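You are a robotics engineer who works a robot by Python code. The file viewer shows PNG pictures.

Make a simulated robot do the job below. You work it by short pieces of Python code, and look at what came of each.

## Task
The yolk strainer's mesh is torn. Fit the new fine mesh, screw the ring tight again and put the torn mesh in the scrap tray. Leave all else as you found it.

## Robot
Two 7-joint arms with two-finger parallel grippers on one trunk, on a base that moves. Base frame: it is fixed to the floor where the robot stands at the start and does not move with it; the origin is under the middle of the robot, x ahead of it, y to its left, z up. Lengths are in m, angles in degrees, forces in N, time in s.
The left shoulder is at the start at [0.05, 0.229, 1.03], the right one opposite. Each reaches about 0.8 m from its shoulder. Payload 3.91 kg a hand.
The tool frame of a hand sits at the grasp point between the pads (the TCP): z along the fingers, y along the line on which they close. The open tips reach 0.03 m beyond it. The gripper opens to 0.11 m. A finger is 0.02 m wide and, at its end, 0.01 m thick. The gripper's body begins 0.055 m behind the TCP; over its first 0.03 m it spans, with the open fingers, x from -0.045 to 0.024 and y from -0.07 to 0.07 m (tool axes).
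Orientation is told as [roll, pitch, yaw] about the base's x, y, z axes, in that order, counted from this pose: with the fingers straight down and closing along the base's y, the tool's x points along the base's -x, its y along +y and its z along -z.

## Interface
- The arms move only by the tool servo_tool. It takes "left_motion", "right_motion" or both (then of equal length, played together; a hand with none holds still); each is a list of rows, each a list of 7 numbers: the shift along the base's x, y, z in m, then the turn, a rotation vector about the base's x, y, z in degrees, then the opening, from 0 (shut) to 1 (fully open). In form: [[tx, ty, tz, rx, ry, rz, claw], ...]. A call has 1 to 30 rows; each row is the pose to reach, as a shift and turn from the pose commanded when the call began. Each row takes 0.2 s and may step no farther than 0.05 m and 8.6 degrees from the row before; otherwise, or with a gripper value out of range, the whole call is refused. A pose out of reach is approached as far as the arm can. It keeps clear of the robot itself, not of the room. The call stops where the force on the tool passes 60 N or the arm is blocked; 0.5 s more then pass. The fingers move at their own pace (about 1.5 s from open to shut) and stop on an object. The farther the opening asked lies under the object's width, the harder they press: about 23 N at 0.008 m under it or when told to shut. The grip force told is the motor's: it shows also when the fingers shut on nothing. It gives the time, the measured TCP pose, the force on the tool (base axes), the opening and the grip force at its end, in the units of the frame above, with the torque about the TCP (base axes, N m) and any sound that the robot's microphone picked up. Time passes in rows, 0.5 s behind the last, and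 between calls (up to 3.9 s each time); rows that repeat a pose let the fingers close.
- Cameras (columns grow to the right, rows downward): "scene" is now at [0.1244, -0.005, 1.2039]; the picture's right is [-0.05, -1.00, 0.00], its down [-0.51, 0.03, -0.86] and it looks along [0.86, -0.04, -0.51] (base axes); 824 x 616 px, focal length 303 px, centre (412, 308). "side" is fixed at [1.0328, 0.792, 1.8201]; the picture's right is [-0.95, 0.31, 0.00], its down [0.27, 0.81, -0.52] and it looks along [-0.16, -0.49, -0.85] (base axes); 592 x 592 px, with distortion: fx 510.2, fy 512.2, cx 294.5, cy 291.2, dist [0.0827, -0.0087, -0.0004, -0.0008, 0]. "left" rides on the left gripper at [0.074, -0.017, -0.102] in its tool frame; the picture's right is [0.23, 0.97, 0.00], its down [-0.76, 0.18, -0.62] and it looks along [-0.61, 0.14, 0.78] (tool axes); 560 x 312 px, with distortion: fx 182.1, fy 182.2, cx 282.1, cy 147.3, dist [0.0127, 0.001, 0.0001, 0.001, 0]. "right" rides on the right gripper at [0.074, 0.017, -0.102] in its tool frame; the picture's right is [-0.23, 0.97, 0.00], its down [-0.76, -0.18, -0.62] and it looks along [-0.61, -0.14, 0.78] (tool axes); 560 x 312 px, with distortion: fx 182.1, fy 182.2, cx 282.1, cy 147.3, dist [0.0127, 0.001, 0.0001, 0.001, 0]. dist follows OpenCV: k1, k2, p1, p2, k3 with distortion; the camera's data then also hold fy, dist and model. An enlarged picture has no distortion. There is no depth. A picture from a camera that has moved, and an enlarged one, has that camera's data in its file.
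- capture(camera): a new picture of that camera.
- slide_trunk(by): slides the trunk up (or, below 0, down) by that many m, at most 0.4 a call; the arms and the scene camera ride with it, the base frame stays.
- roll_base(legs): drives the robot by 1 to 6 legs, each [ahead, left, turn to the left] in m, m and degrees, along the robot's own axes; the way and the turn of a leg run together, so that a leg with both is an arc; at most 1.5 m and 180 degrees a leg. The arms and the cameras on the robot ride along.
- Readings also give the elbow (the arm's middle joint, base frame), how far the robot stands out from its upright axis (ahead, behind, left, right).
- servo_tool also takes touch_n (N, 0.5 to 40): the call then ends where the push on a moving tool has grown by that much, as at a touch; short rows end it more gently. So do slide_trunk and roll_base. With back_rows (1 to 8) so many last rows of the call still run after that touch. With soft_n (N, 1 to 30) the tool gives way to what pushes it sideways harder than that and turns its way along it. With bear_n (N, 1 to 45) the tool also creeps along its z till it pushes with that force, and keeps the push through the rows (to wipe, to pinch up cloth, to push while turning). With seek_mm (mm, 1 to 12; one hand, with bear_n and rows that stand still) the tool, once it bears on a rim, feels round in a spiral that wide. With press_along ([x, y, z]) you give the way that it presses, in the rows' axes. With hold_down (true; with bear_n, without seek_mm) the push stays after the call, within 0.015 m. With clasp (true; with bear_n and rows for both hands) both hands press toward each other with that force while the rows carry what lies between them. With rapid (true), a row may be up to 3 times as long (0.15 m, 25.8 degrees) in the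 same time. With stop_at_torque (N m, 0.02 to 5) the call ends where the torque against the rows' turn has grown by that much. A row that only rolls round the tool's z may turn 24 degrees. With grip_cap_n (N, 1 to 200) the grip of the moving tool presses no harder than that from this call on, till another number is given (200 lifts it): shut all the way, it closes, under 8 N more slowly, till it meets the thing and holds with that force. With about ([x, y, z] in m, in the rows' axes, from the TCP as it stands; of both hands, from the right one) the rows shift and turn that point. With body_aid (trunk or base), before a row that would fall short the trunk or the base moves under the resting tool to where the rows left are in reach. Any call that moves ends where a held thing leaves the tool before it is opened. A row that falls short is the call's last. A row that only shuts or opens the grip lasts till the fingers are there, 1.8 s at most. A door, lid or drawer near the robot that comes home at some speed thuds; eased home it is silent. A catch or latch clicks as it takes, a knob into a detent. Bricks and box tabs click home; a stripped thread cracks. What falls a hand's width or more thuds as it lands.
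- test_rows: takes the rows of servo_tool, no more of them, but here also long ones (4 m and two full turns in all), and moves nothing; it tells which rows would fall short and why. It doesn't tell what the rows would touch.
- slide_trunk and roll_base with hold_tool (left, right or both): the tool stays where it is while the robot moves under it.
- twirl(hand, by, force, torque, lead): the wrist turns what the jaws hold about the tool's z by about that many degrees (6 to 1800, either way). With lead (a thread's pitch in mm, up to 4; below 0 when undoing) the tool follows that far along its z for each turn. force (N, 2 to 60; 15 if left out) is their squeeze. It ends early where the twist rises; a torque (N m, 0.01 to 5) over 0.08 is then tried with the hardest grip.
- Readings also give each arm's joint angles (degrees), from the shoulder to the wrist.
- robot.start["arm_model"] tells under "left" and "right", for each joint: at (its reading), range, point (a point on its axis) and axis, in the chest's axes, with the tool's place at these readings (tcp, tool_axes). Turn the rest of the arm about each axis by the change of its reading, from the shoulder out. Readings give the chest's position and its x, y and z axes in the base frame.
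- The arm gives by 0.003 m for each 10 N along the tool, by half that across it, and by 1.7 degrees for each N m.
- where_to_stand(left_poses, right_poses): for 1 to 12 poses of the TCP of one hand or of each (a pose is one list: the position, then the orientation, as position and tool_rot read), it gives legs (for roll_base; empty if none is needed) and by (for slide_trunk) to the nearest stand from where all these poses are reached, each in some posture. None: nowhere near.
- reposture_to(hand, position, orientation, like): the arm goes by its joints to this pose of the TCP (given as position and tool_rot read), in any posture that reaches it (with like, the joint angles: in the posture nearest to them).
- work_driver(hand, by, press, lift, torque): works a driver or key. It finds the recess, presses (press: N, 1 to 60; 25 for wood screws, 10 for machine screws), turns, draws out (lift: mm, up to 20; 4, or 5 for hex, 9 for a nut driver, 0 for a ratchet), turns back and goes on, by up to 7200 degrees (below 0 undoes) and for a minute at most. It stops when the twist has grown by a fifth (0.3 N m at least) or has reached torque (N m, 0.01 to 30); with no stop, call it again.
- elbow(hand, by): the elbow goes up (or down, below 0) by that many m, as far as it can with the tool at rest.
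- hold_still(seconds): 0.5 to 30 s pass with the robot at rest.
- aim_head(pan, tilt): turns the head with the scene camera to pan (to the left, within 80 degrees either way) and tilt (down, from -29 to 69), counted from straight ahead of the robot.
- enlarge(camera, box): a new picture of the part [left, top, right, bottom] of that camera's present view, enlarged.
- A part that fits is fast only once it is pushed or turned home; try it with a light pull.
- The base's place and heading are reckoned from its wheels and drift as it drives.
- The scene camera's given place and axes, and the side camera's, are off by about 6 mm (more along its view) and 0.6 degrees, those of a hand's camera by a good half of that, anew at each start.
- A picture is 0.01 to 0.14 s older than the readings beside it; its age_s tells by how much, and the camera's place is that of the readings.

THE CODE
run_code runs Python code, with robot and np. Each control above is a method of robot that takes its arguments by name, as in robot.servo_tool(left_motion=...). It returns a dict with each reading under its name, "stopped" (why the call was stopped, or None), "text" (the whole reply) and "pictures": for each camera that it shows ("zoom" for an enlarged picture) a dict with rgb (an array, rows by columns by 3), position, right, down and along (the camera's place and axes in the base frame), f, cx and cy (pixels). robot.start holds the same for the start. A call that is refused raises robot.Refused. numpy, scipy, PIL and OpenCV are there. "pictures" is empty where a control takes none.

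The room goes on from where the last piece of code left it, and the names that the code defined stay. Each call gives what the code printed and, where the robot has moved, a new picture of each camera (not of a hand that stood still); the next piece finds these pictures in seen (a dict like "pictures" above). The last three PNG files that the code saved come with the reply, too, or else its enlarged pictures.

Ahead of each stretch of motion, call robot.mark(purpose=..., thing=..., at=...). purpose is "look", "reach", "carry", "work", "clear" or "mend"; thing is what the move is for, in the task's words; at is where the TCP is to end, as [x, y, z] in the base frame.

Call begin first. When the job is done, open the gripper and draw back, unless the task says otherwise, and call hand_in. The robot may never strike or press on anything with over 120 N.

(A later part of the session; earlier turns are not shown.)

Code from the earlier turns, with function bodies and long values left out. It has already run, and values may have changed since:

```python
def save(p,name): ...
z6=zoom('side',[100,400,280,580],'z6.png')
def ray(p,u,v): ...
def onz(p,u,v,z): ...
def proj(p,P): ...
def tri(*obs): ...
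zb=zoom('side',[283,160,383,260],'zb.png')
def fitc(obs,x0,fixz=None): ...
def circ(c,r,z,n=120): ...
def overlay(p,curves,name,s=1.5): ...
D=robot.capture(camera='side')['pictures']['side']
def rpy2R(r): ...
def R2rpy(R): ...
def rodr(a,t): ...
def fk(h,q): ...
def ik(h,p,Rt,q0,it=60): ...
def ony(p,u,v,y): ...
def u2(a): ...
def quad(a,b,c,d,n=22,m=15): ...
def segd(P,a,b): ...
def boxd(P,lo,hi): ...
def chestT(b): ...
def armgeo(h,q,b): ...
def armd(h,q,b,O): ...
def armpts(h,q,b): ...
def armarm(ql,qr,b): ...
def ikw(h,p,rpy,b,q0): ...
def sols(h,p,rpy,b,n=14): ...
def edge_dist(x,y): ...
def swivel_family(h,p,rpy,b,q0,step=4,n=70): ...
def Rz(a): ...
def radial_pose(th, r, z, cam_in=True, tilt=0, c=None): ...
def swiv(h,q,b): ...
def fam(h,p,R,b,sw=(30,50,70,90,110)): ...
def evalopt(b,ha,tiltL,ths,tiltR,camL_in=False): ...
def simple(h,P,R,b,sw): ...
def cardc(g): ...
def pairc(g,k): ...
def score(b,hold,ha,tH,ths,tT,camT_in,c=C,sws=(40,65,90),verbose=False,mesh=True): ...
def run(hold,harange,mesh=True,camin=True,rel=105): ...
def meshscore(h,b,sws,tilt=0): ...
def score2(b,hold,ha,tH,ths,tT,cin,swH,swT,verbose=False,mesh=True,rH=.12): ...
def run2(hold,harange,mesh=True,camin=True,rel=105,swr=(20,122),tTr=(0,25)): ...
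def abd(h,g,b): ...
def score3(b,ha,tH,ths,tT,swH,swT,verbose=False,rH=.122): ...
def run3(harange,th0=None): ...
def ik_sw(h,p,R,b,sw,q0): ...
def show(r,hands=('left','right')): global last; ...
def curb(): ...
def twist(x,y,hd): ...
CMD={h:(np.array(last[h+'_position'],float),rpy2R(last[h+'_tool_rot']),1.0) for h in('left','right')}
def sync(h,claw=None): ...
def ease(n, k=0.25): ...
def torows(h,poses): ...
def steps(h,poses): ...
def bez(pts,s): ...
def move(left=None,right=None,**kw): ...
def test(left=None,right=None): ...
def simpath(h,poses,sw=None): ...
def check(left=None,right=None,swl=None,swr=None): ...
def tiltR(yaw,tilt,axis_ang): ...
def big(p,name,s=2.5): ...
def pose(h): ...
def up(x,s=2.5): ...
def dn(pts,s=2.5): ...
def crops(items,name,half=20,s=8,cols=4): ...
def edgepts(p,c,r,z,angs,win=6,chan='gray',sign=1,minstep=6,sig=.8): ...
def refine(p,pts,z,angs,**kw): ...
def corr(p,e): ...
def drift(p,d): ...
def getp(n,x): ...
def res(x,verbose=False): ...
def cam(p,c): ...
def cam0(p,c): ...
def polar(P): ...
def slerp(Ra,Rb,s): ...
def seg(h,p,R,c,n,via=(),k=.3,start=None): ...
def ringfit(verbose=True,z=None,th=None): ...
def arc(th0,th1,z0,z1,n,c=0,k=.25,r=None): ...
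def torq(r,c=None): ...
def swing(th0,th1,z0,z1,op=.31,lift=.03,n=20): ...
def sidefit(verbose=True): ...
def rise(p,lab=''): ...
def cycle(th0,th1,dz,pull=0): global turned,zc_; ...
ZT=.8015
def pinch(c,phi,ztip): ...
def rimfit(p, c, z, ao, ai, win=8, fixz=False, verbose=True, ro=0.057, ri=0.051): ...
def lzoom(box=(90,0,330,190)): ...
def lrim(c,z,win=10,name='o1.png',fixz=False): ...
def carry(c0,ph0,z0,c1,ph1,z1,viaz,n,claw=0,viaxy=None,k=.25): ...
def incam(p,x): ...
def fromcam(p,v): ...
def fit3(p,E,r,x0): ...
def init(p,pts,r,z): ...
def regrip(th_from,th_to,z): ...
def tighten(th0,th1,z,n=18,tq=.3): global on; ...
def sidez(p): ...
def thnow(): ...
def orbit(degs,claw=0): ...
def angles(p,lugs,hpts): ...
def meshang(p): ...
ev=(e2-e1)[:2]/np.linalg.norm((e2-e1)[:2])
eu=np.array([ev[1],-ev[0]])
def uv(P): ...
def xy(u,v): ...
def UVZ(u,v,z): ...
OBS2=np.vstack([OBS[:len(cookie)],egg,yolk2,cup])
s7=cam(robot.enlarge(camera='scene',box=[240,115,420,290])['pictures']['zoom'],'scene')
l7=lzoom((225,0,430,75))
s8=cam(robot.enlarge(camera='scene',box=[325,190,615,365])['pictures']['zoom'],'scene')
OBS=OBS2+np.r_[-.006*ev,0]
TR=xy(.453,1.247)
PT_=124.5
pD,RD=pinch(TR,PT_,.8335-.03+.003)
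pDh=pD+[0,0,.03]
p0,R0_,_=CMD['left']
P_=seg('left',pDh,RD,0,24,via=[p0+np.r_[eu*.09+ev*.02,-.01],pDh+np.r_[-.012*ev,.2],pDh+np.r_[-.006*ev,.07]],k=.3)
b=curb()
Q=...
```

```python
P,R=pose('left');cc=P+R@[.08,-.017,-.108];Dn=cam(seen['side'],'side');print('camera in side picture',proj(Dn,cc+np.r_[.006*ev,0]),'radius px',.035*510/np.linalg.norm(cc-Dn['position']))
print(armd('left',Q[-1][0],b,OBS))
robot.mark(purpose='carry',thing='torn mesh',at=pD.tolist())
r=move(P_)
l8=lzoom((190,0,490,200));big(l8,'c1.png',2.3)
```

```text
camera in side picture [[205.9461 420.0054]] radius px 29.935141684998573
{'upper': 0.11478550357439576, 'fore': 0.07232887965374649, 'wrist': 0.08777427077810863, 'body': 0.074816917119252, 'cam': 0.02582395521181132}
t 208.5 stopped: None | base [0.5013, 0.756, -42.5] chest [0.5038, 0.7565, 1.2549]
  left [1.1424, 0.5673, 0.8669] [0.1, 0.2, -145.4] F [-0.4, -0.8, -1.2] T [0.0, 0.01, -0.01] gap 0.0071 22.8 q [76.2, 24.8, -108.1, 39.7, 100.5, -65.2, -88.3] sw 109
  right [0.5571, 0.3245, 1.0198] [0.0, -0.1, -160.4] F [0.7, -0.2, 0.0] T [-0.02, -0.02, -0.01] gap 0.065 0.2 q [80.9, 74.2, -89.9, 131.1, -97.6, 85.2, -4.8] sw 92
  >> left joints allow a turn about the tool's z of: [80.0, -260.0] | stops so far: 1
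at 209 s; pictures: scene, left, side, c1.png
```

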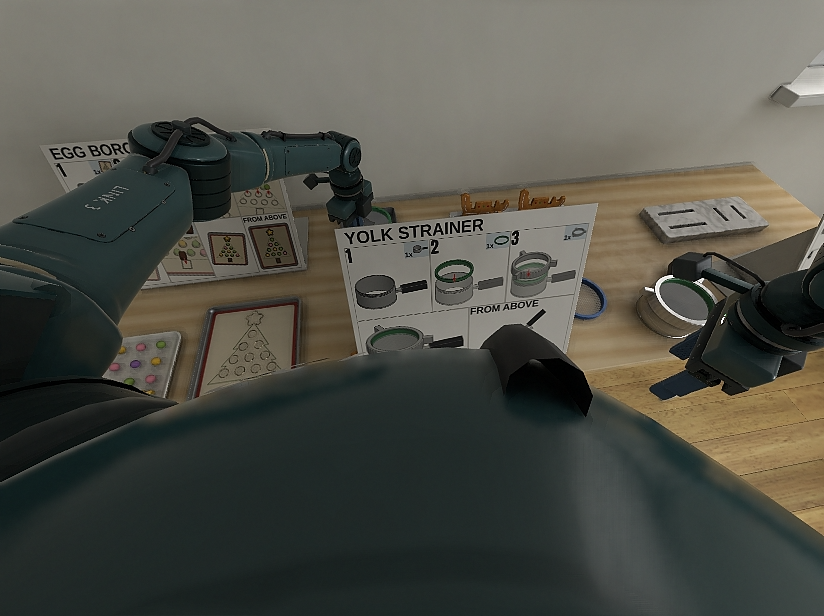

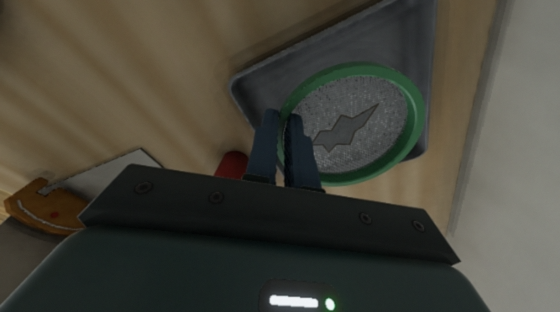

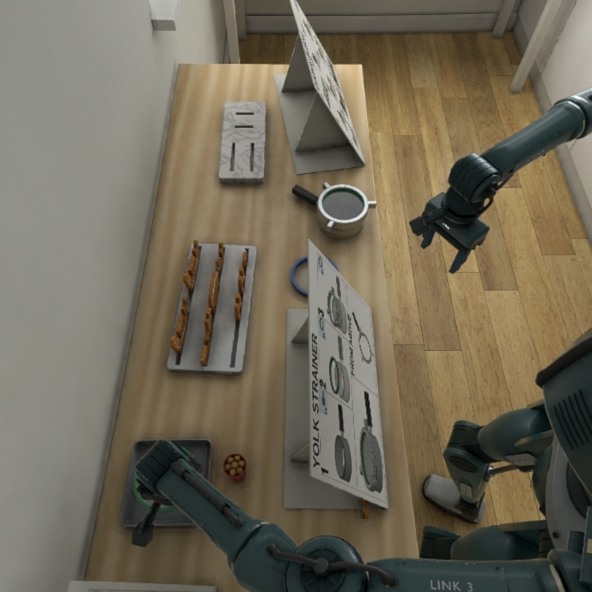

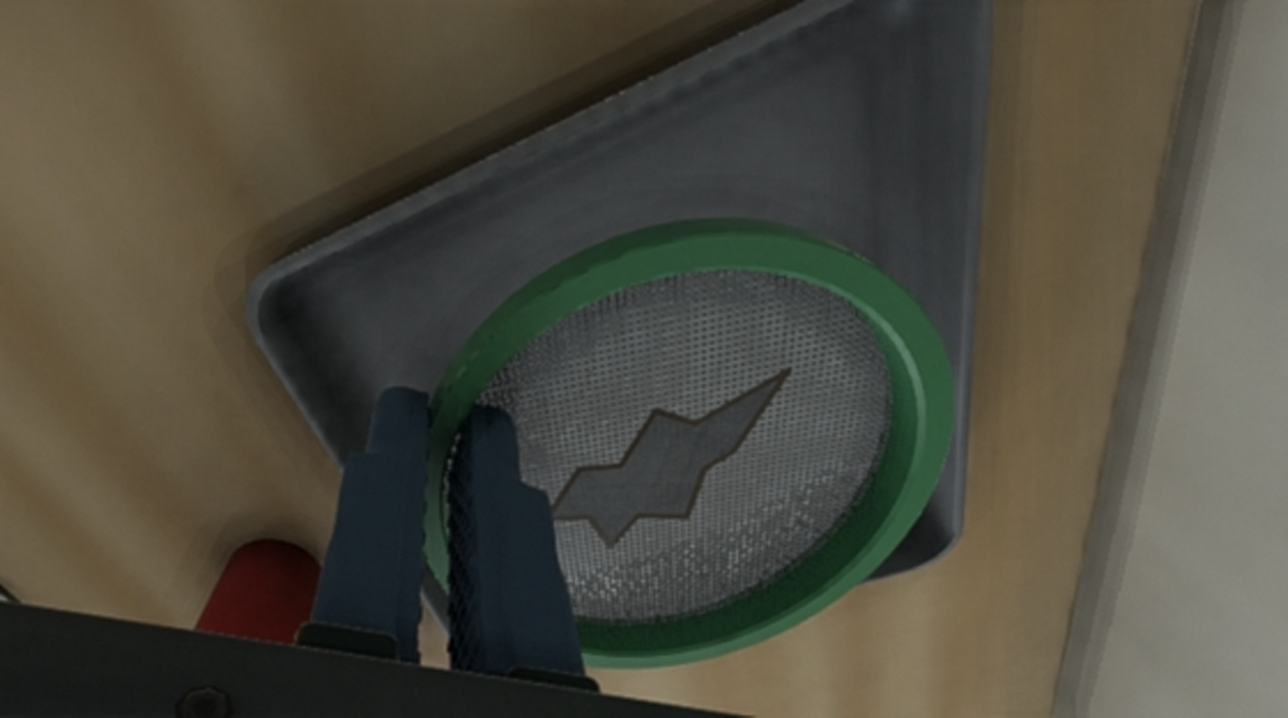

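```python
zr=.822
print('left edge',[uv(onz(l8,*q,zr)) for q in dn([(275,267),(800,5)],2.3)],'near',[uv(onz(l8,*q,zr)) for q in dn([(252,330),(335,468)],2.3)],'far',[uv(onz(l8,*q,zr)) for q in dn([(991,10),(963,520)],2.3)],'right',[uv(onz(l8,*q,zr)) for q in dn([(870,581),(935,560)],2.3)])
P,R=pose('left');x13,_=lrim(P+R@[0,.054,.021],P[2]-.021);print('mesh',uv(x13))
```

```text
left edge [array([0.393, 1.323, 0.822]), array([0.498, 1.323, 0.822])] near [array([0.38 , 1.314, 0.822]), array([0.379, 1.274, 0.822])] far [array([0.528, 1.309, 0.822]), array([0.527, 1.189, 0.822])] right [array([0.502, 1.175, 0.822]), array([0.52 , 1.176, 0.822])]
rim [1.1737 0.5243 0.8462] 38 36 res o/i 0.00011 -9e-05 mad 0.0001
in tool [0.0013 0.0531 0.0208]
mesh [0.453 1.248 0.846]
at 209 s; pictures: o1.png
```

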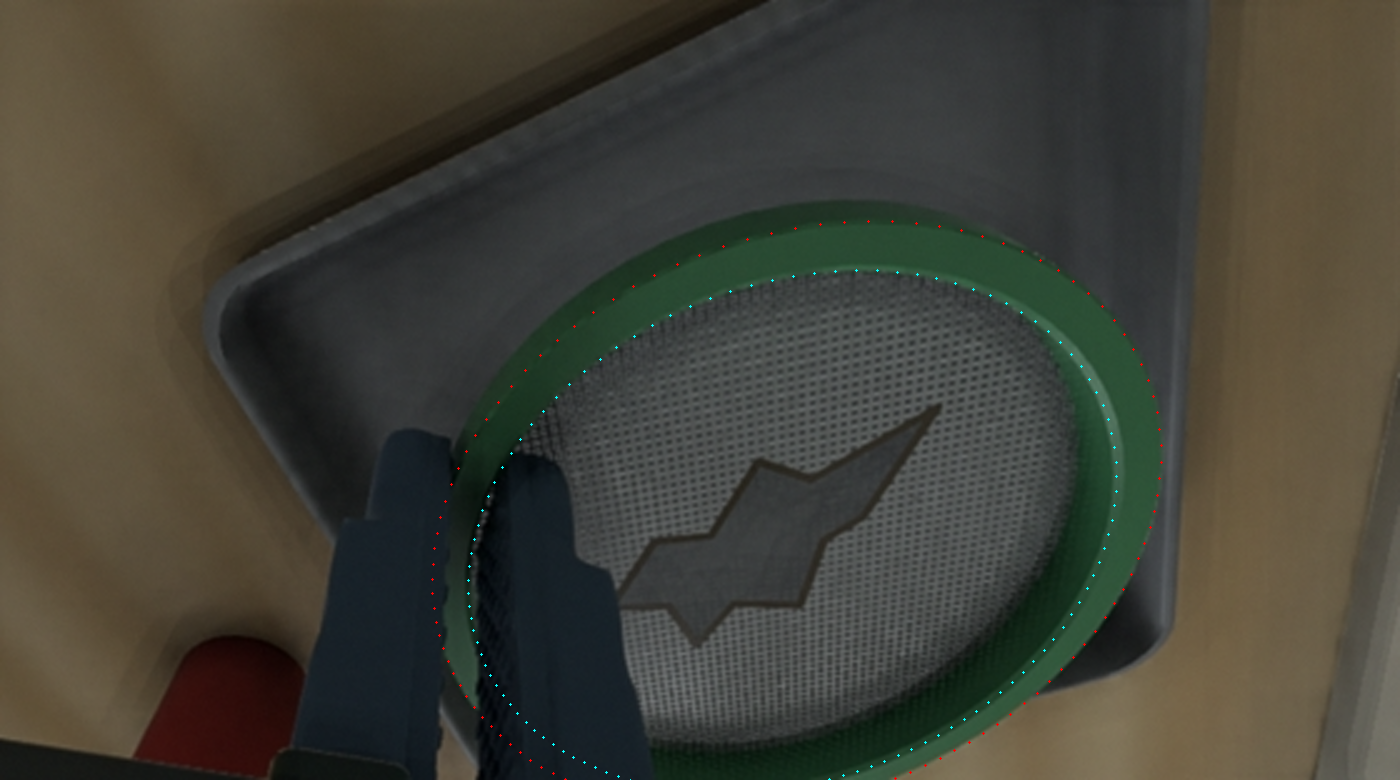

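```python
p0,R0_,_=CMD['left'];p1=p0+np.r_[.002*eu-.002*ev,0]
r=move([(p1-[0,0,d],R0_,0) for d in(.003,.008,.013,.018,.022,.025,.027,.029,.031,.033,.035,.037)],touch_n=2.5)
l9=lzoom((190,0,490,200));big(l9,'c1.png',2)
```

```text
t 211.1 stopped: stopped in row 10 (left hand): the force on the tool changed by as much as was asked; the commanded pose now lies on the row's line, as far along as the tool got | base [0.5013, 0.756, -42.5] chest [0.5037, 0.7566, 1.2548]
  left [1.1437, 0.5659, 0.839] [0.2, 0.1, -145.3] F [0.5, -0.2, 0.1] T [-0.02, 0.0, 0.0] gap 0.0071 23.1 q [71.8, 20.2, -106.1, 30.0, 100.8, -64.0, -93.0] sw 108
  right [0.557, 0.3246, 1.0197] [0.0, -0.1, -160.4] F [-0.2, -0.4, -0.4] T [-0.03, 0.01, -0.02] gap 0.065 0.0 q [80.9, 74.2, -89.9, 131.1, -97.6, 85.2, -4.8] sw 92
  >> left joints allow a turn about the tool's z of: [80.0, -260.0] | stops so far: 1 | stopped in row 10 (left hand): the force on the tool changed by as much as was asked; the commanded pose now lies on the row's line, as far along as the tool got
at 211 s; pictures: scene, left, side, c1.png
```

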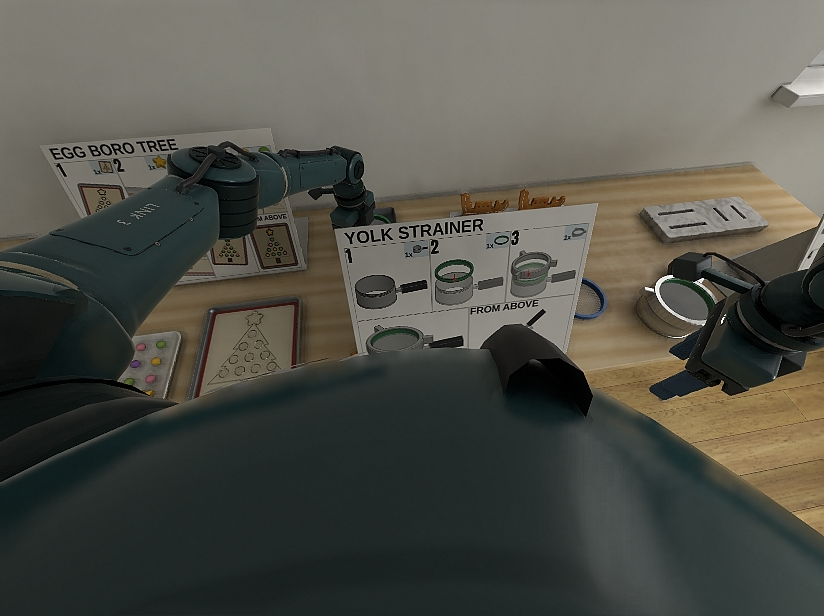

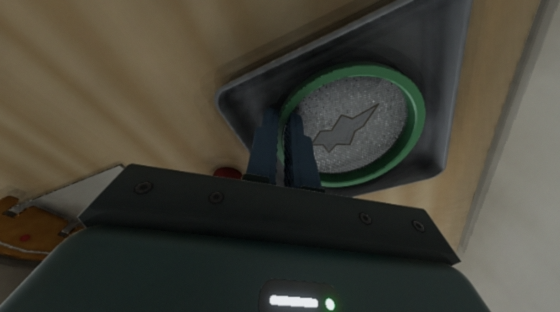

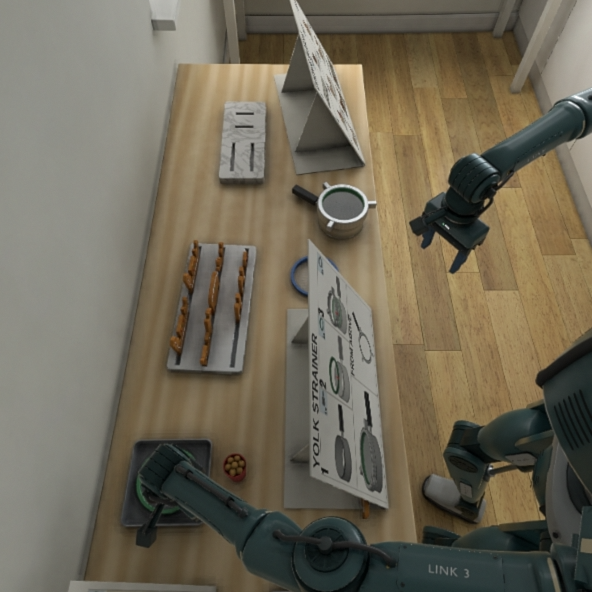

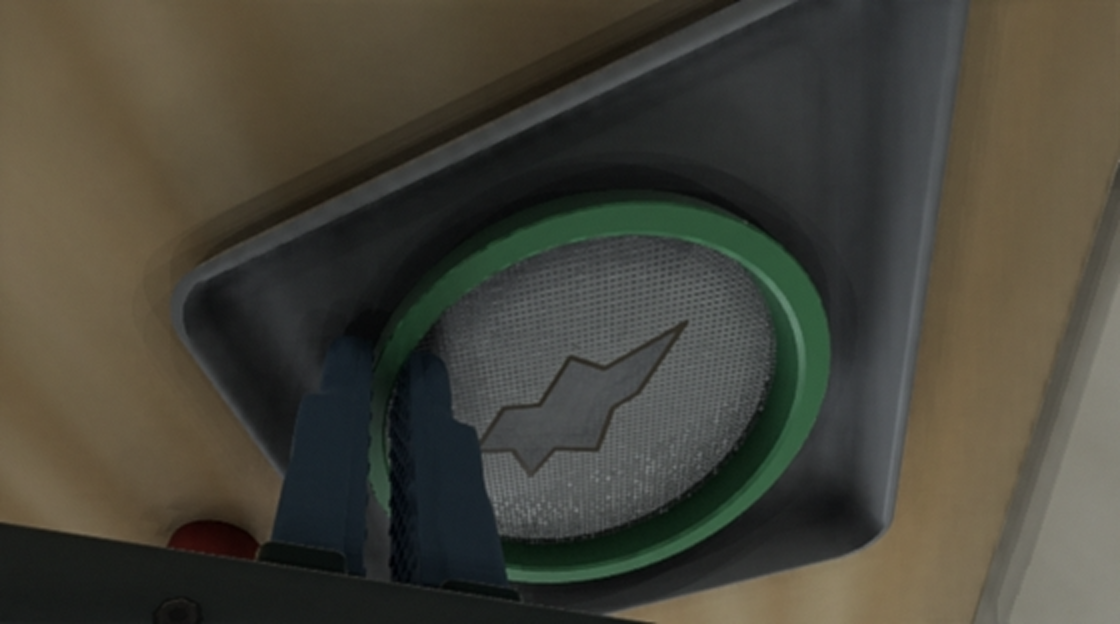

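```python
p0,R0_,_=CMD['left'];pE=UVZ(.2,1.29,1.17)
P_=seg('left',pE,R0_,1,18,via=[p0+[0,0,.12],p0+np.r_[-.02*ev-.01*eu,.25],p0+np.r_[-.06*eu-.02*ev,.34]],start=(p0,R0_,.14),k=.25)
P_=[(p0,R0_,.14)]+[(p,R,.14+.86*np.clip((p[2]-p0[2]-.06)/.25,0,1)) for p,R,c in P_]
print([(uv(p),round(c,2)) for p,R,c in P_[:6]],steps('left',P_))
Q=simpath('left',P_,103);print([(min(d,key=d.get),round(min(d.values()),3)) for d in [armd('left',q,curb(),OBS) for q,e in Q[::2]]],max(e for q,e in Q))
tipsd=min(np.linalg.norm(OBS-(p+R@[0,y,z]),axis=1).min() for p,R,c in P_ for y in(-.07*c,.07*c) for z in(.03,0));print('tips',tipsd)
if tipsd>.04:
    robot.mark(purpose='clear',thing='torn mesh',at=pE.tolist())
    r=move(P_)
```

```text
[(array([0.412, 1.278, 0.839]), 0.14), (array([0.412, 1.278, 0.843]), 0.14), (array([0.412, 1.278, 0.855]), 0.14), (array([0.411, 1.277, 0.875]), 0.14), (array([0.41 , 1.276, 0.903]), 0.15), (array([0.408, 1.274, 0.938]), 0.27)] (0.0353463158654897, 0.0)
[('cam', 0.028), ('cam', 0.027), ('cam', 0.033), ('cam', 0.058), ('cam', 0.098), ('body', 0.118), ('body', 0.135), ('body', 0.154), ('wrist', 0.156), ('wrist', 0.154)] 3.6361528047628775e-10
tips 0.07180614927804745
t 215.5 stopped: None | base [0.5013, 0.756, -42.5] chest [0.5038, 0.7565, 1.2553]
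  left [0.9479, 0.6421, 1.1704] [0.0, 0.1, -145.5] F [-0.7, -0.2, -0.2] T [-0.02, 0.02, -0.01] gap 0.11 0.1 q [115.2, 52.4, -100.6, 112.9, 107.6, -93.1, -43.6] sw 97
  right [0.557, 0.3245, 1.0197] [0.0, -0.1, -160.4] F [-0.1, -0.3, 0.3] T [0.02, 0.0, 0.0] gap 0.065 0.0 q [80.8, 74.2, -89.9, 131.1, -97.7, 85.2, -4.8] sw 92
  >> left joints allow a turn about the tool's z of: [130.0, -220.0] | stops so far: 1
at 216 s; pictures: scene, left, side
```

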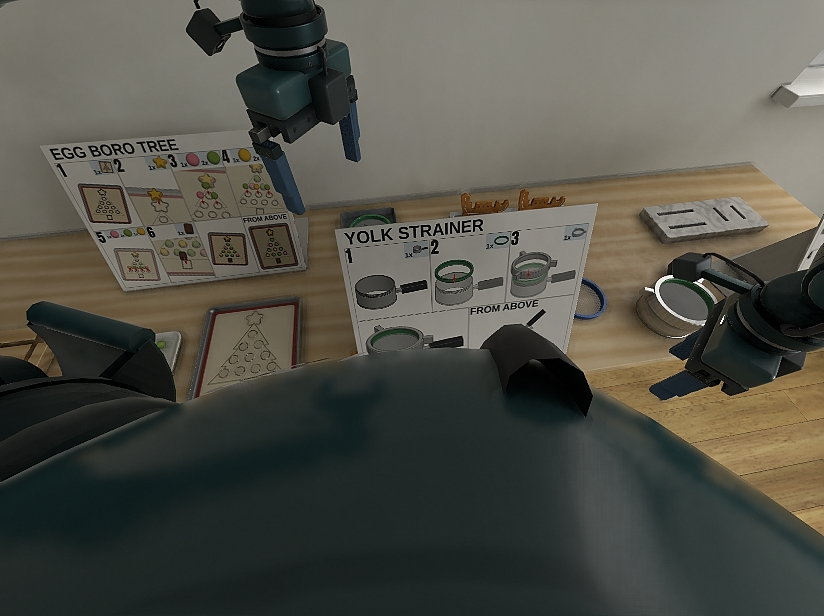

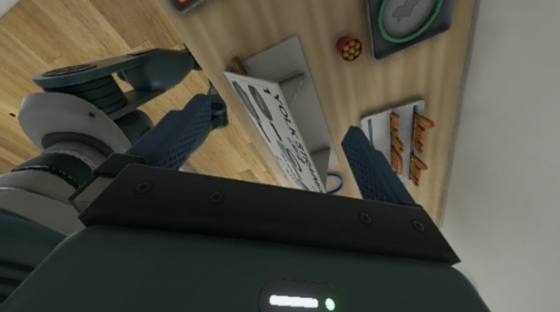

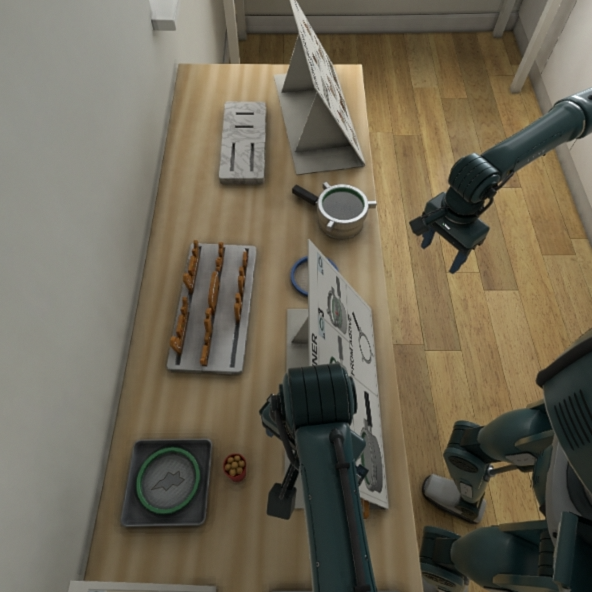

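```python
f1=robot.enlarge(camera='side',box=[283,160,383,260])['pictures']['zoom'];f2=robot.enlarge(camera='side',box=[100,400,280,580])['pictures']['zoom']
save(np.vstack([np.hstack([zb['rgb'],f1['rgb']]),np.hstack([z6['rgb'],f2['rgb']])]),'c1.png')
C=np.array([.6442,.0392]);print(meshang(f1),angles(f1,[(245,135),(274,391)],[(194,226)]),sidez(cam(f1,'side')))
Dz=robot.capture(camera='side')['pictures']['side']
save(np.hstack([D['rgb'],Dz['rgb'],np.clip(np.abs(Dz['rgb'].astype(int)-D['rgb'])*3,0,255).astype(np.uint8)]),'c2.png')
```

```text
[0.0, 0.19] (array([0.644 , 0.0395]), [-75.6, 45.0], [-57.3]) (array([0.6434, 0.0386, 0.8673]), 60, 29)
at 216 s; pictures: c1.png, c2.png
```

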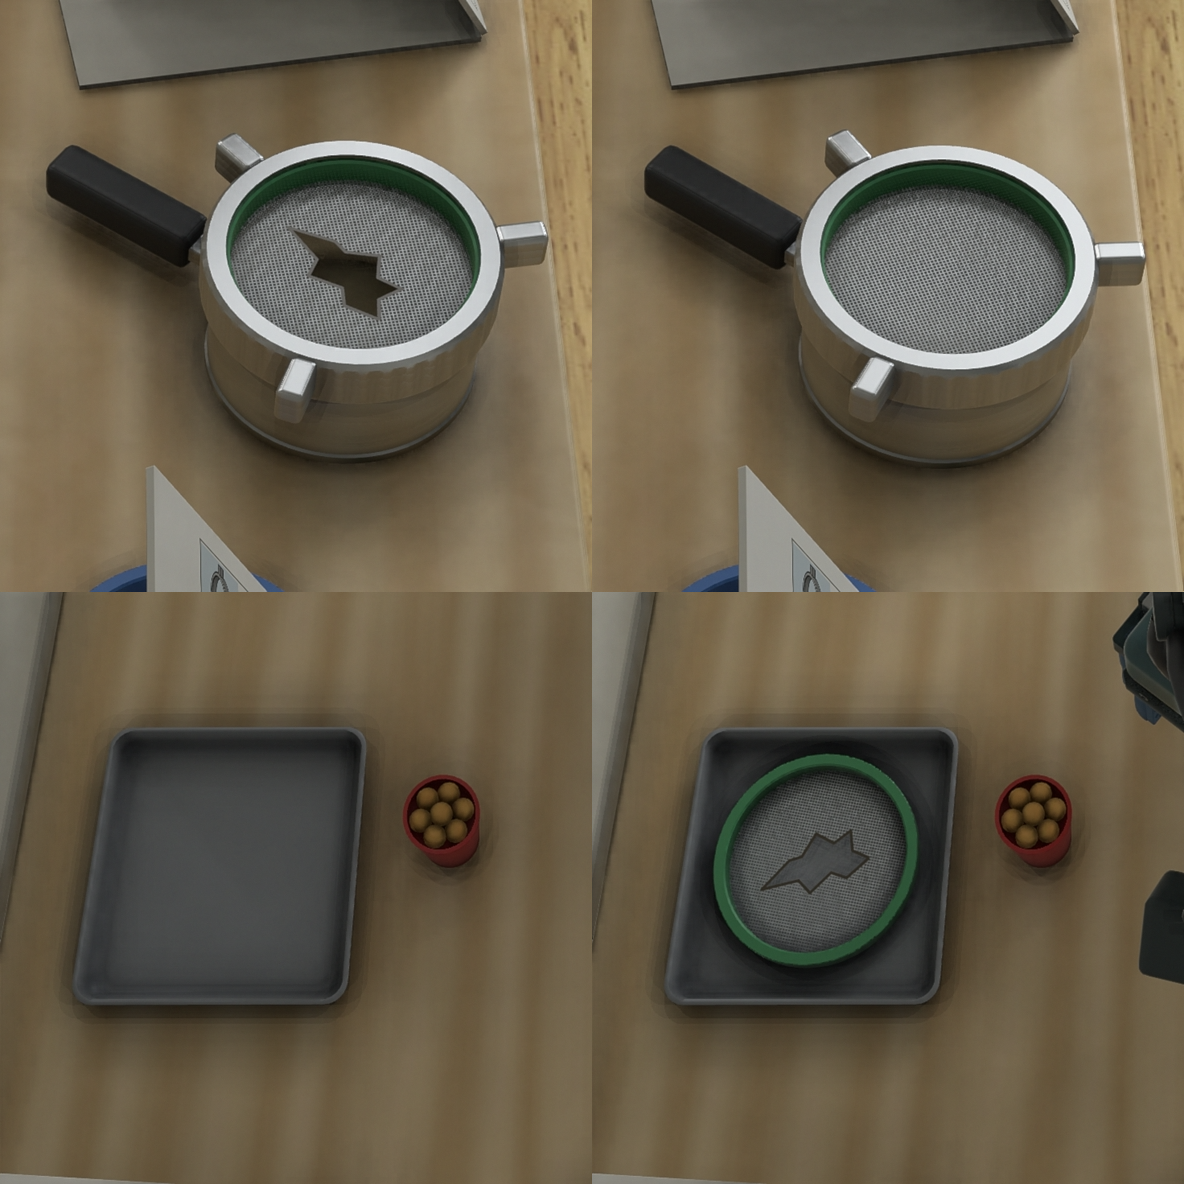

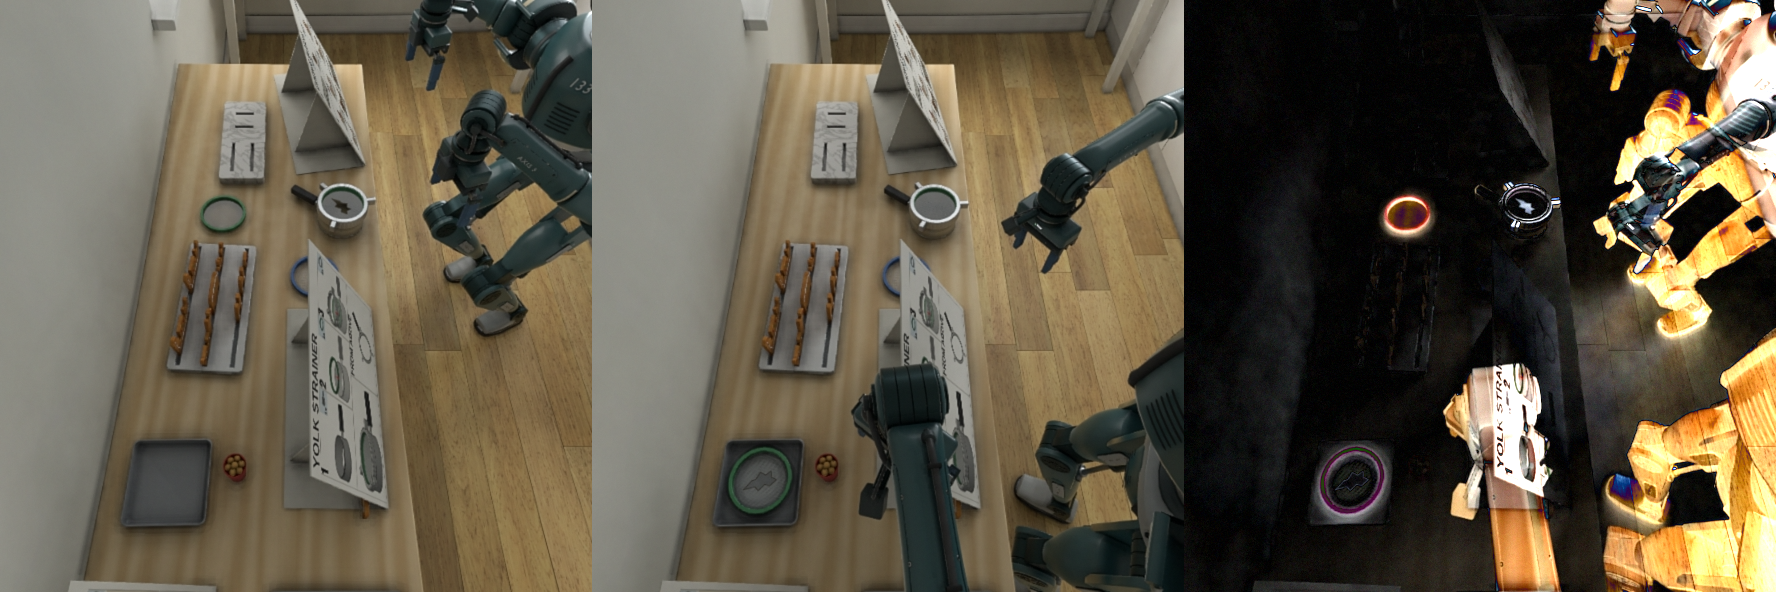

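Request:
hand_in()

```text
Handed in.
```

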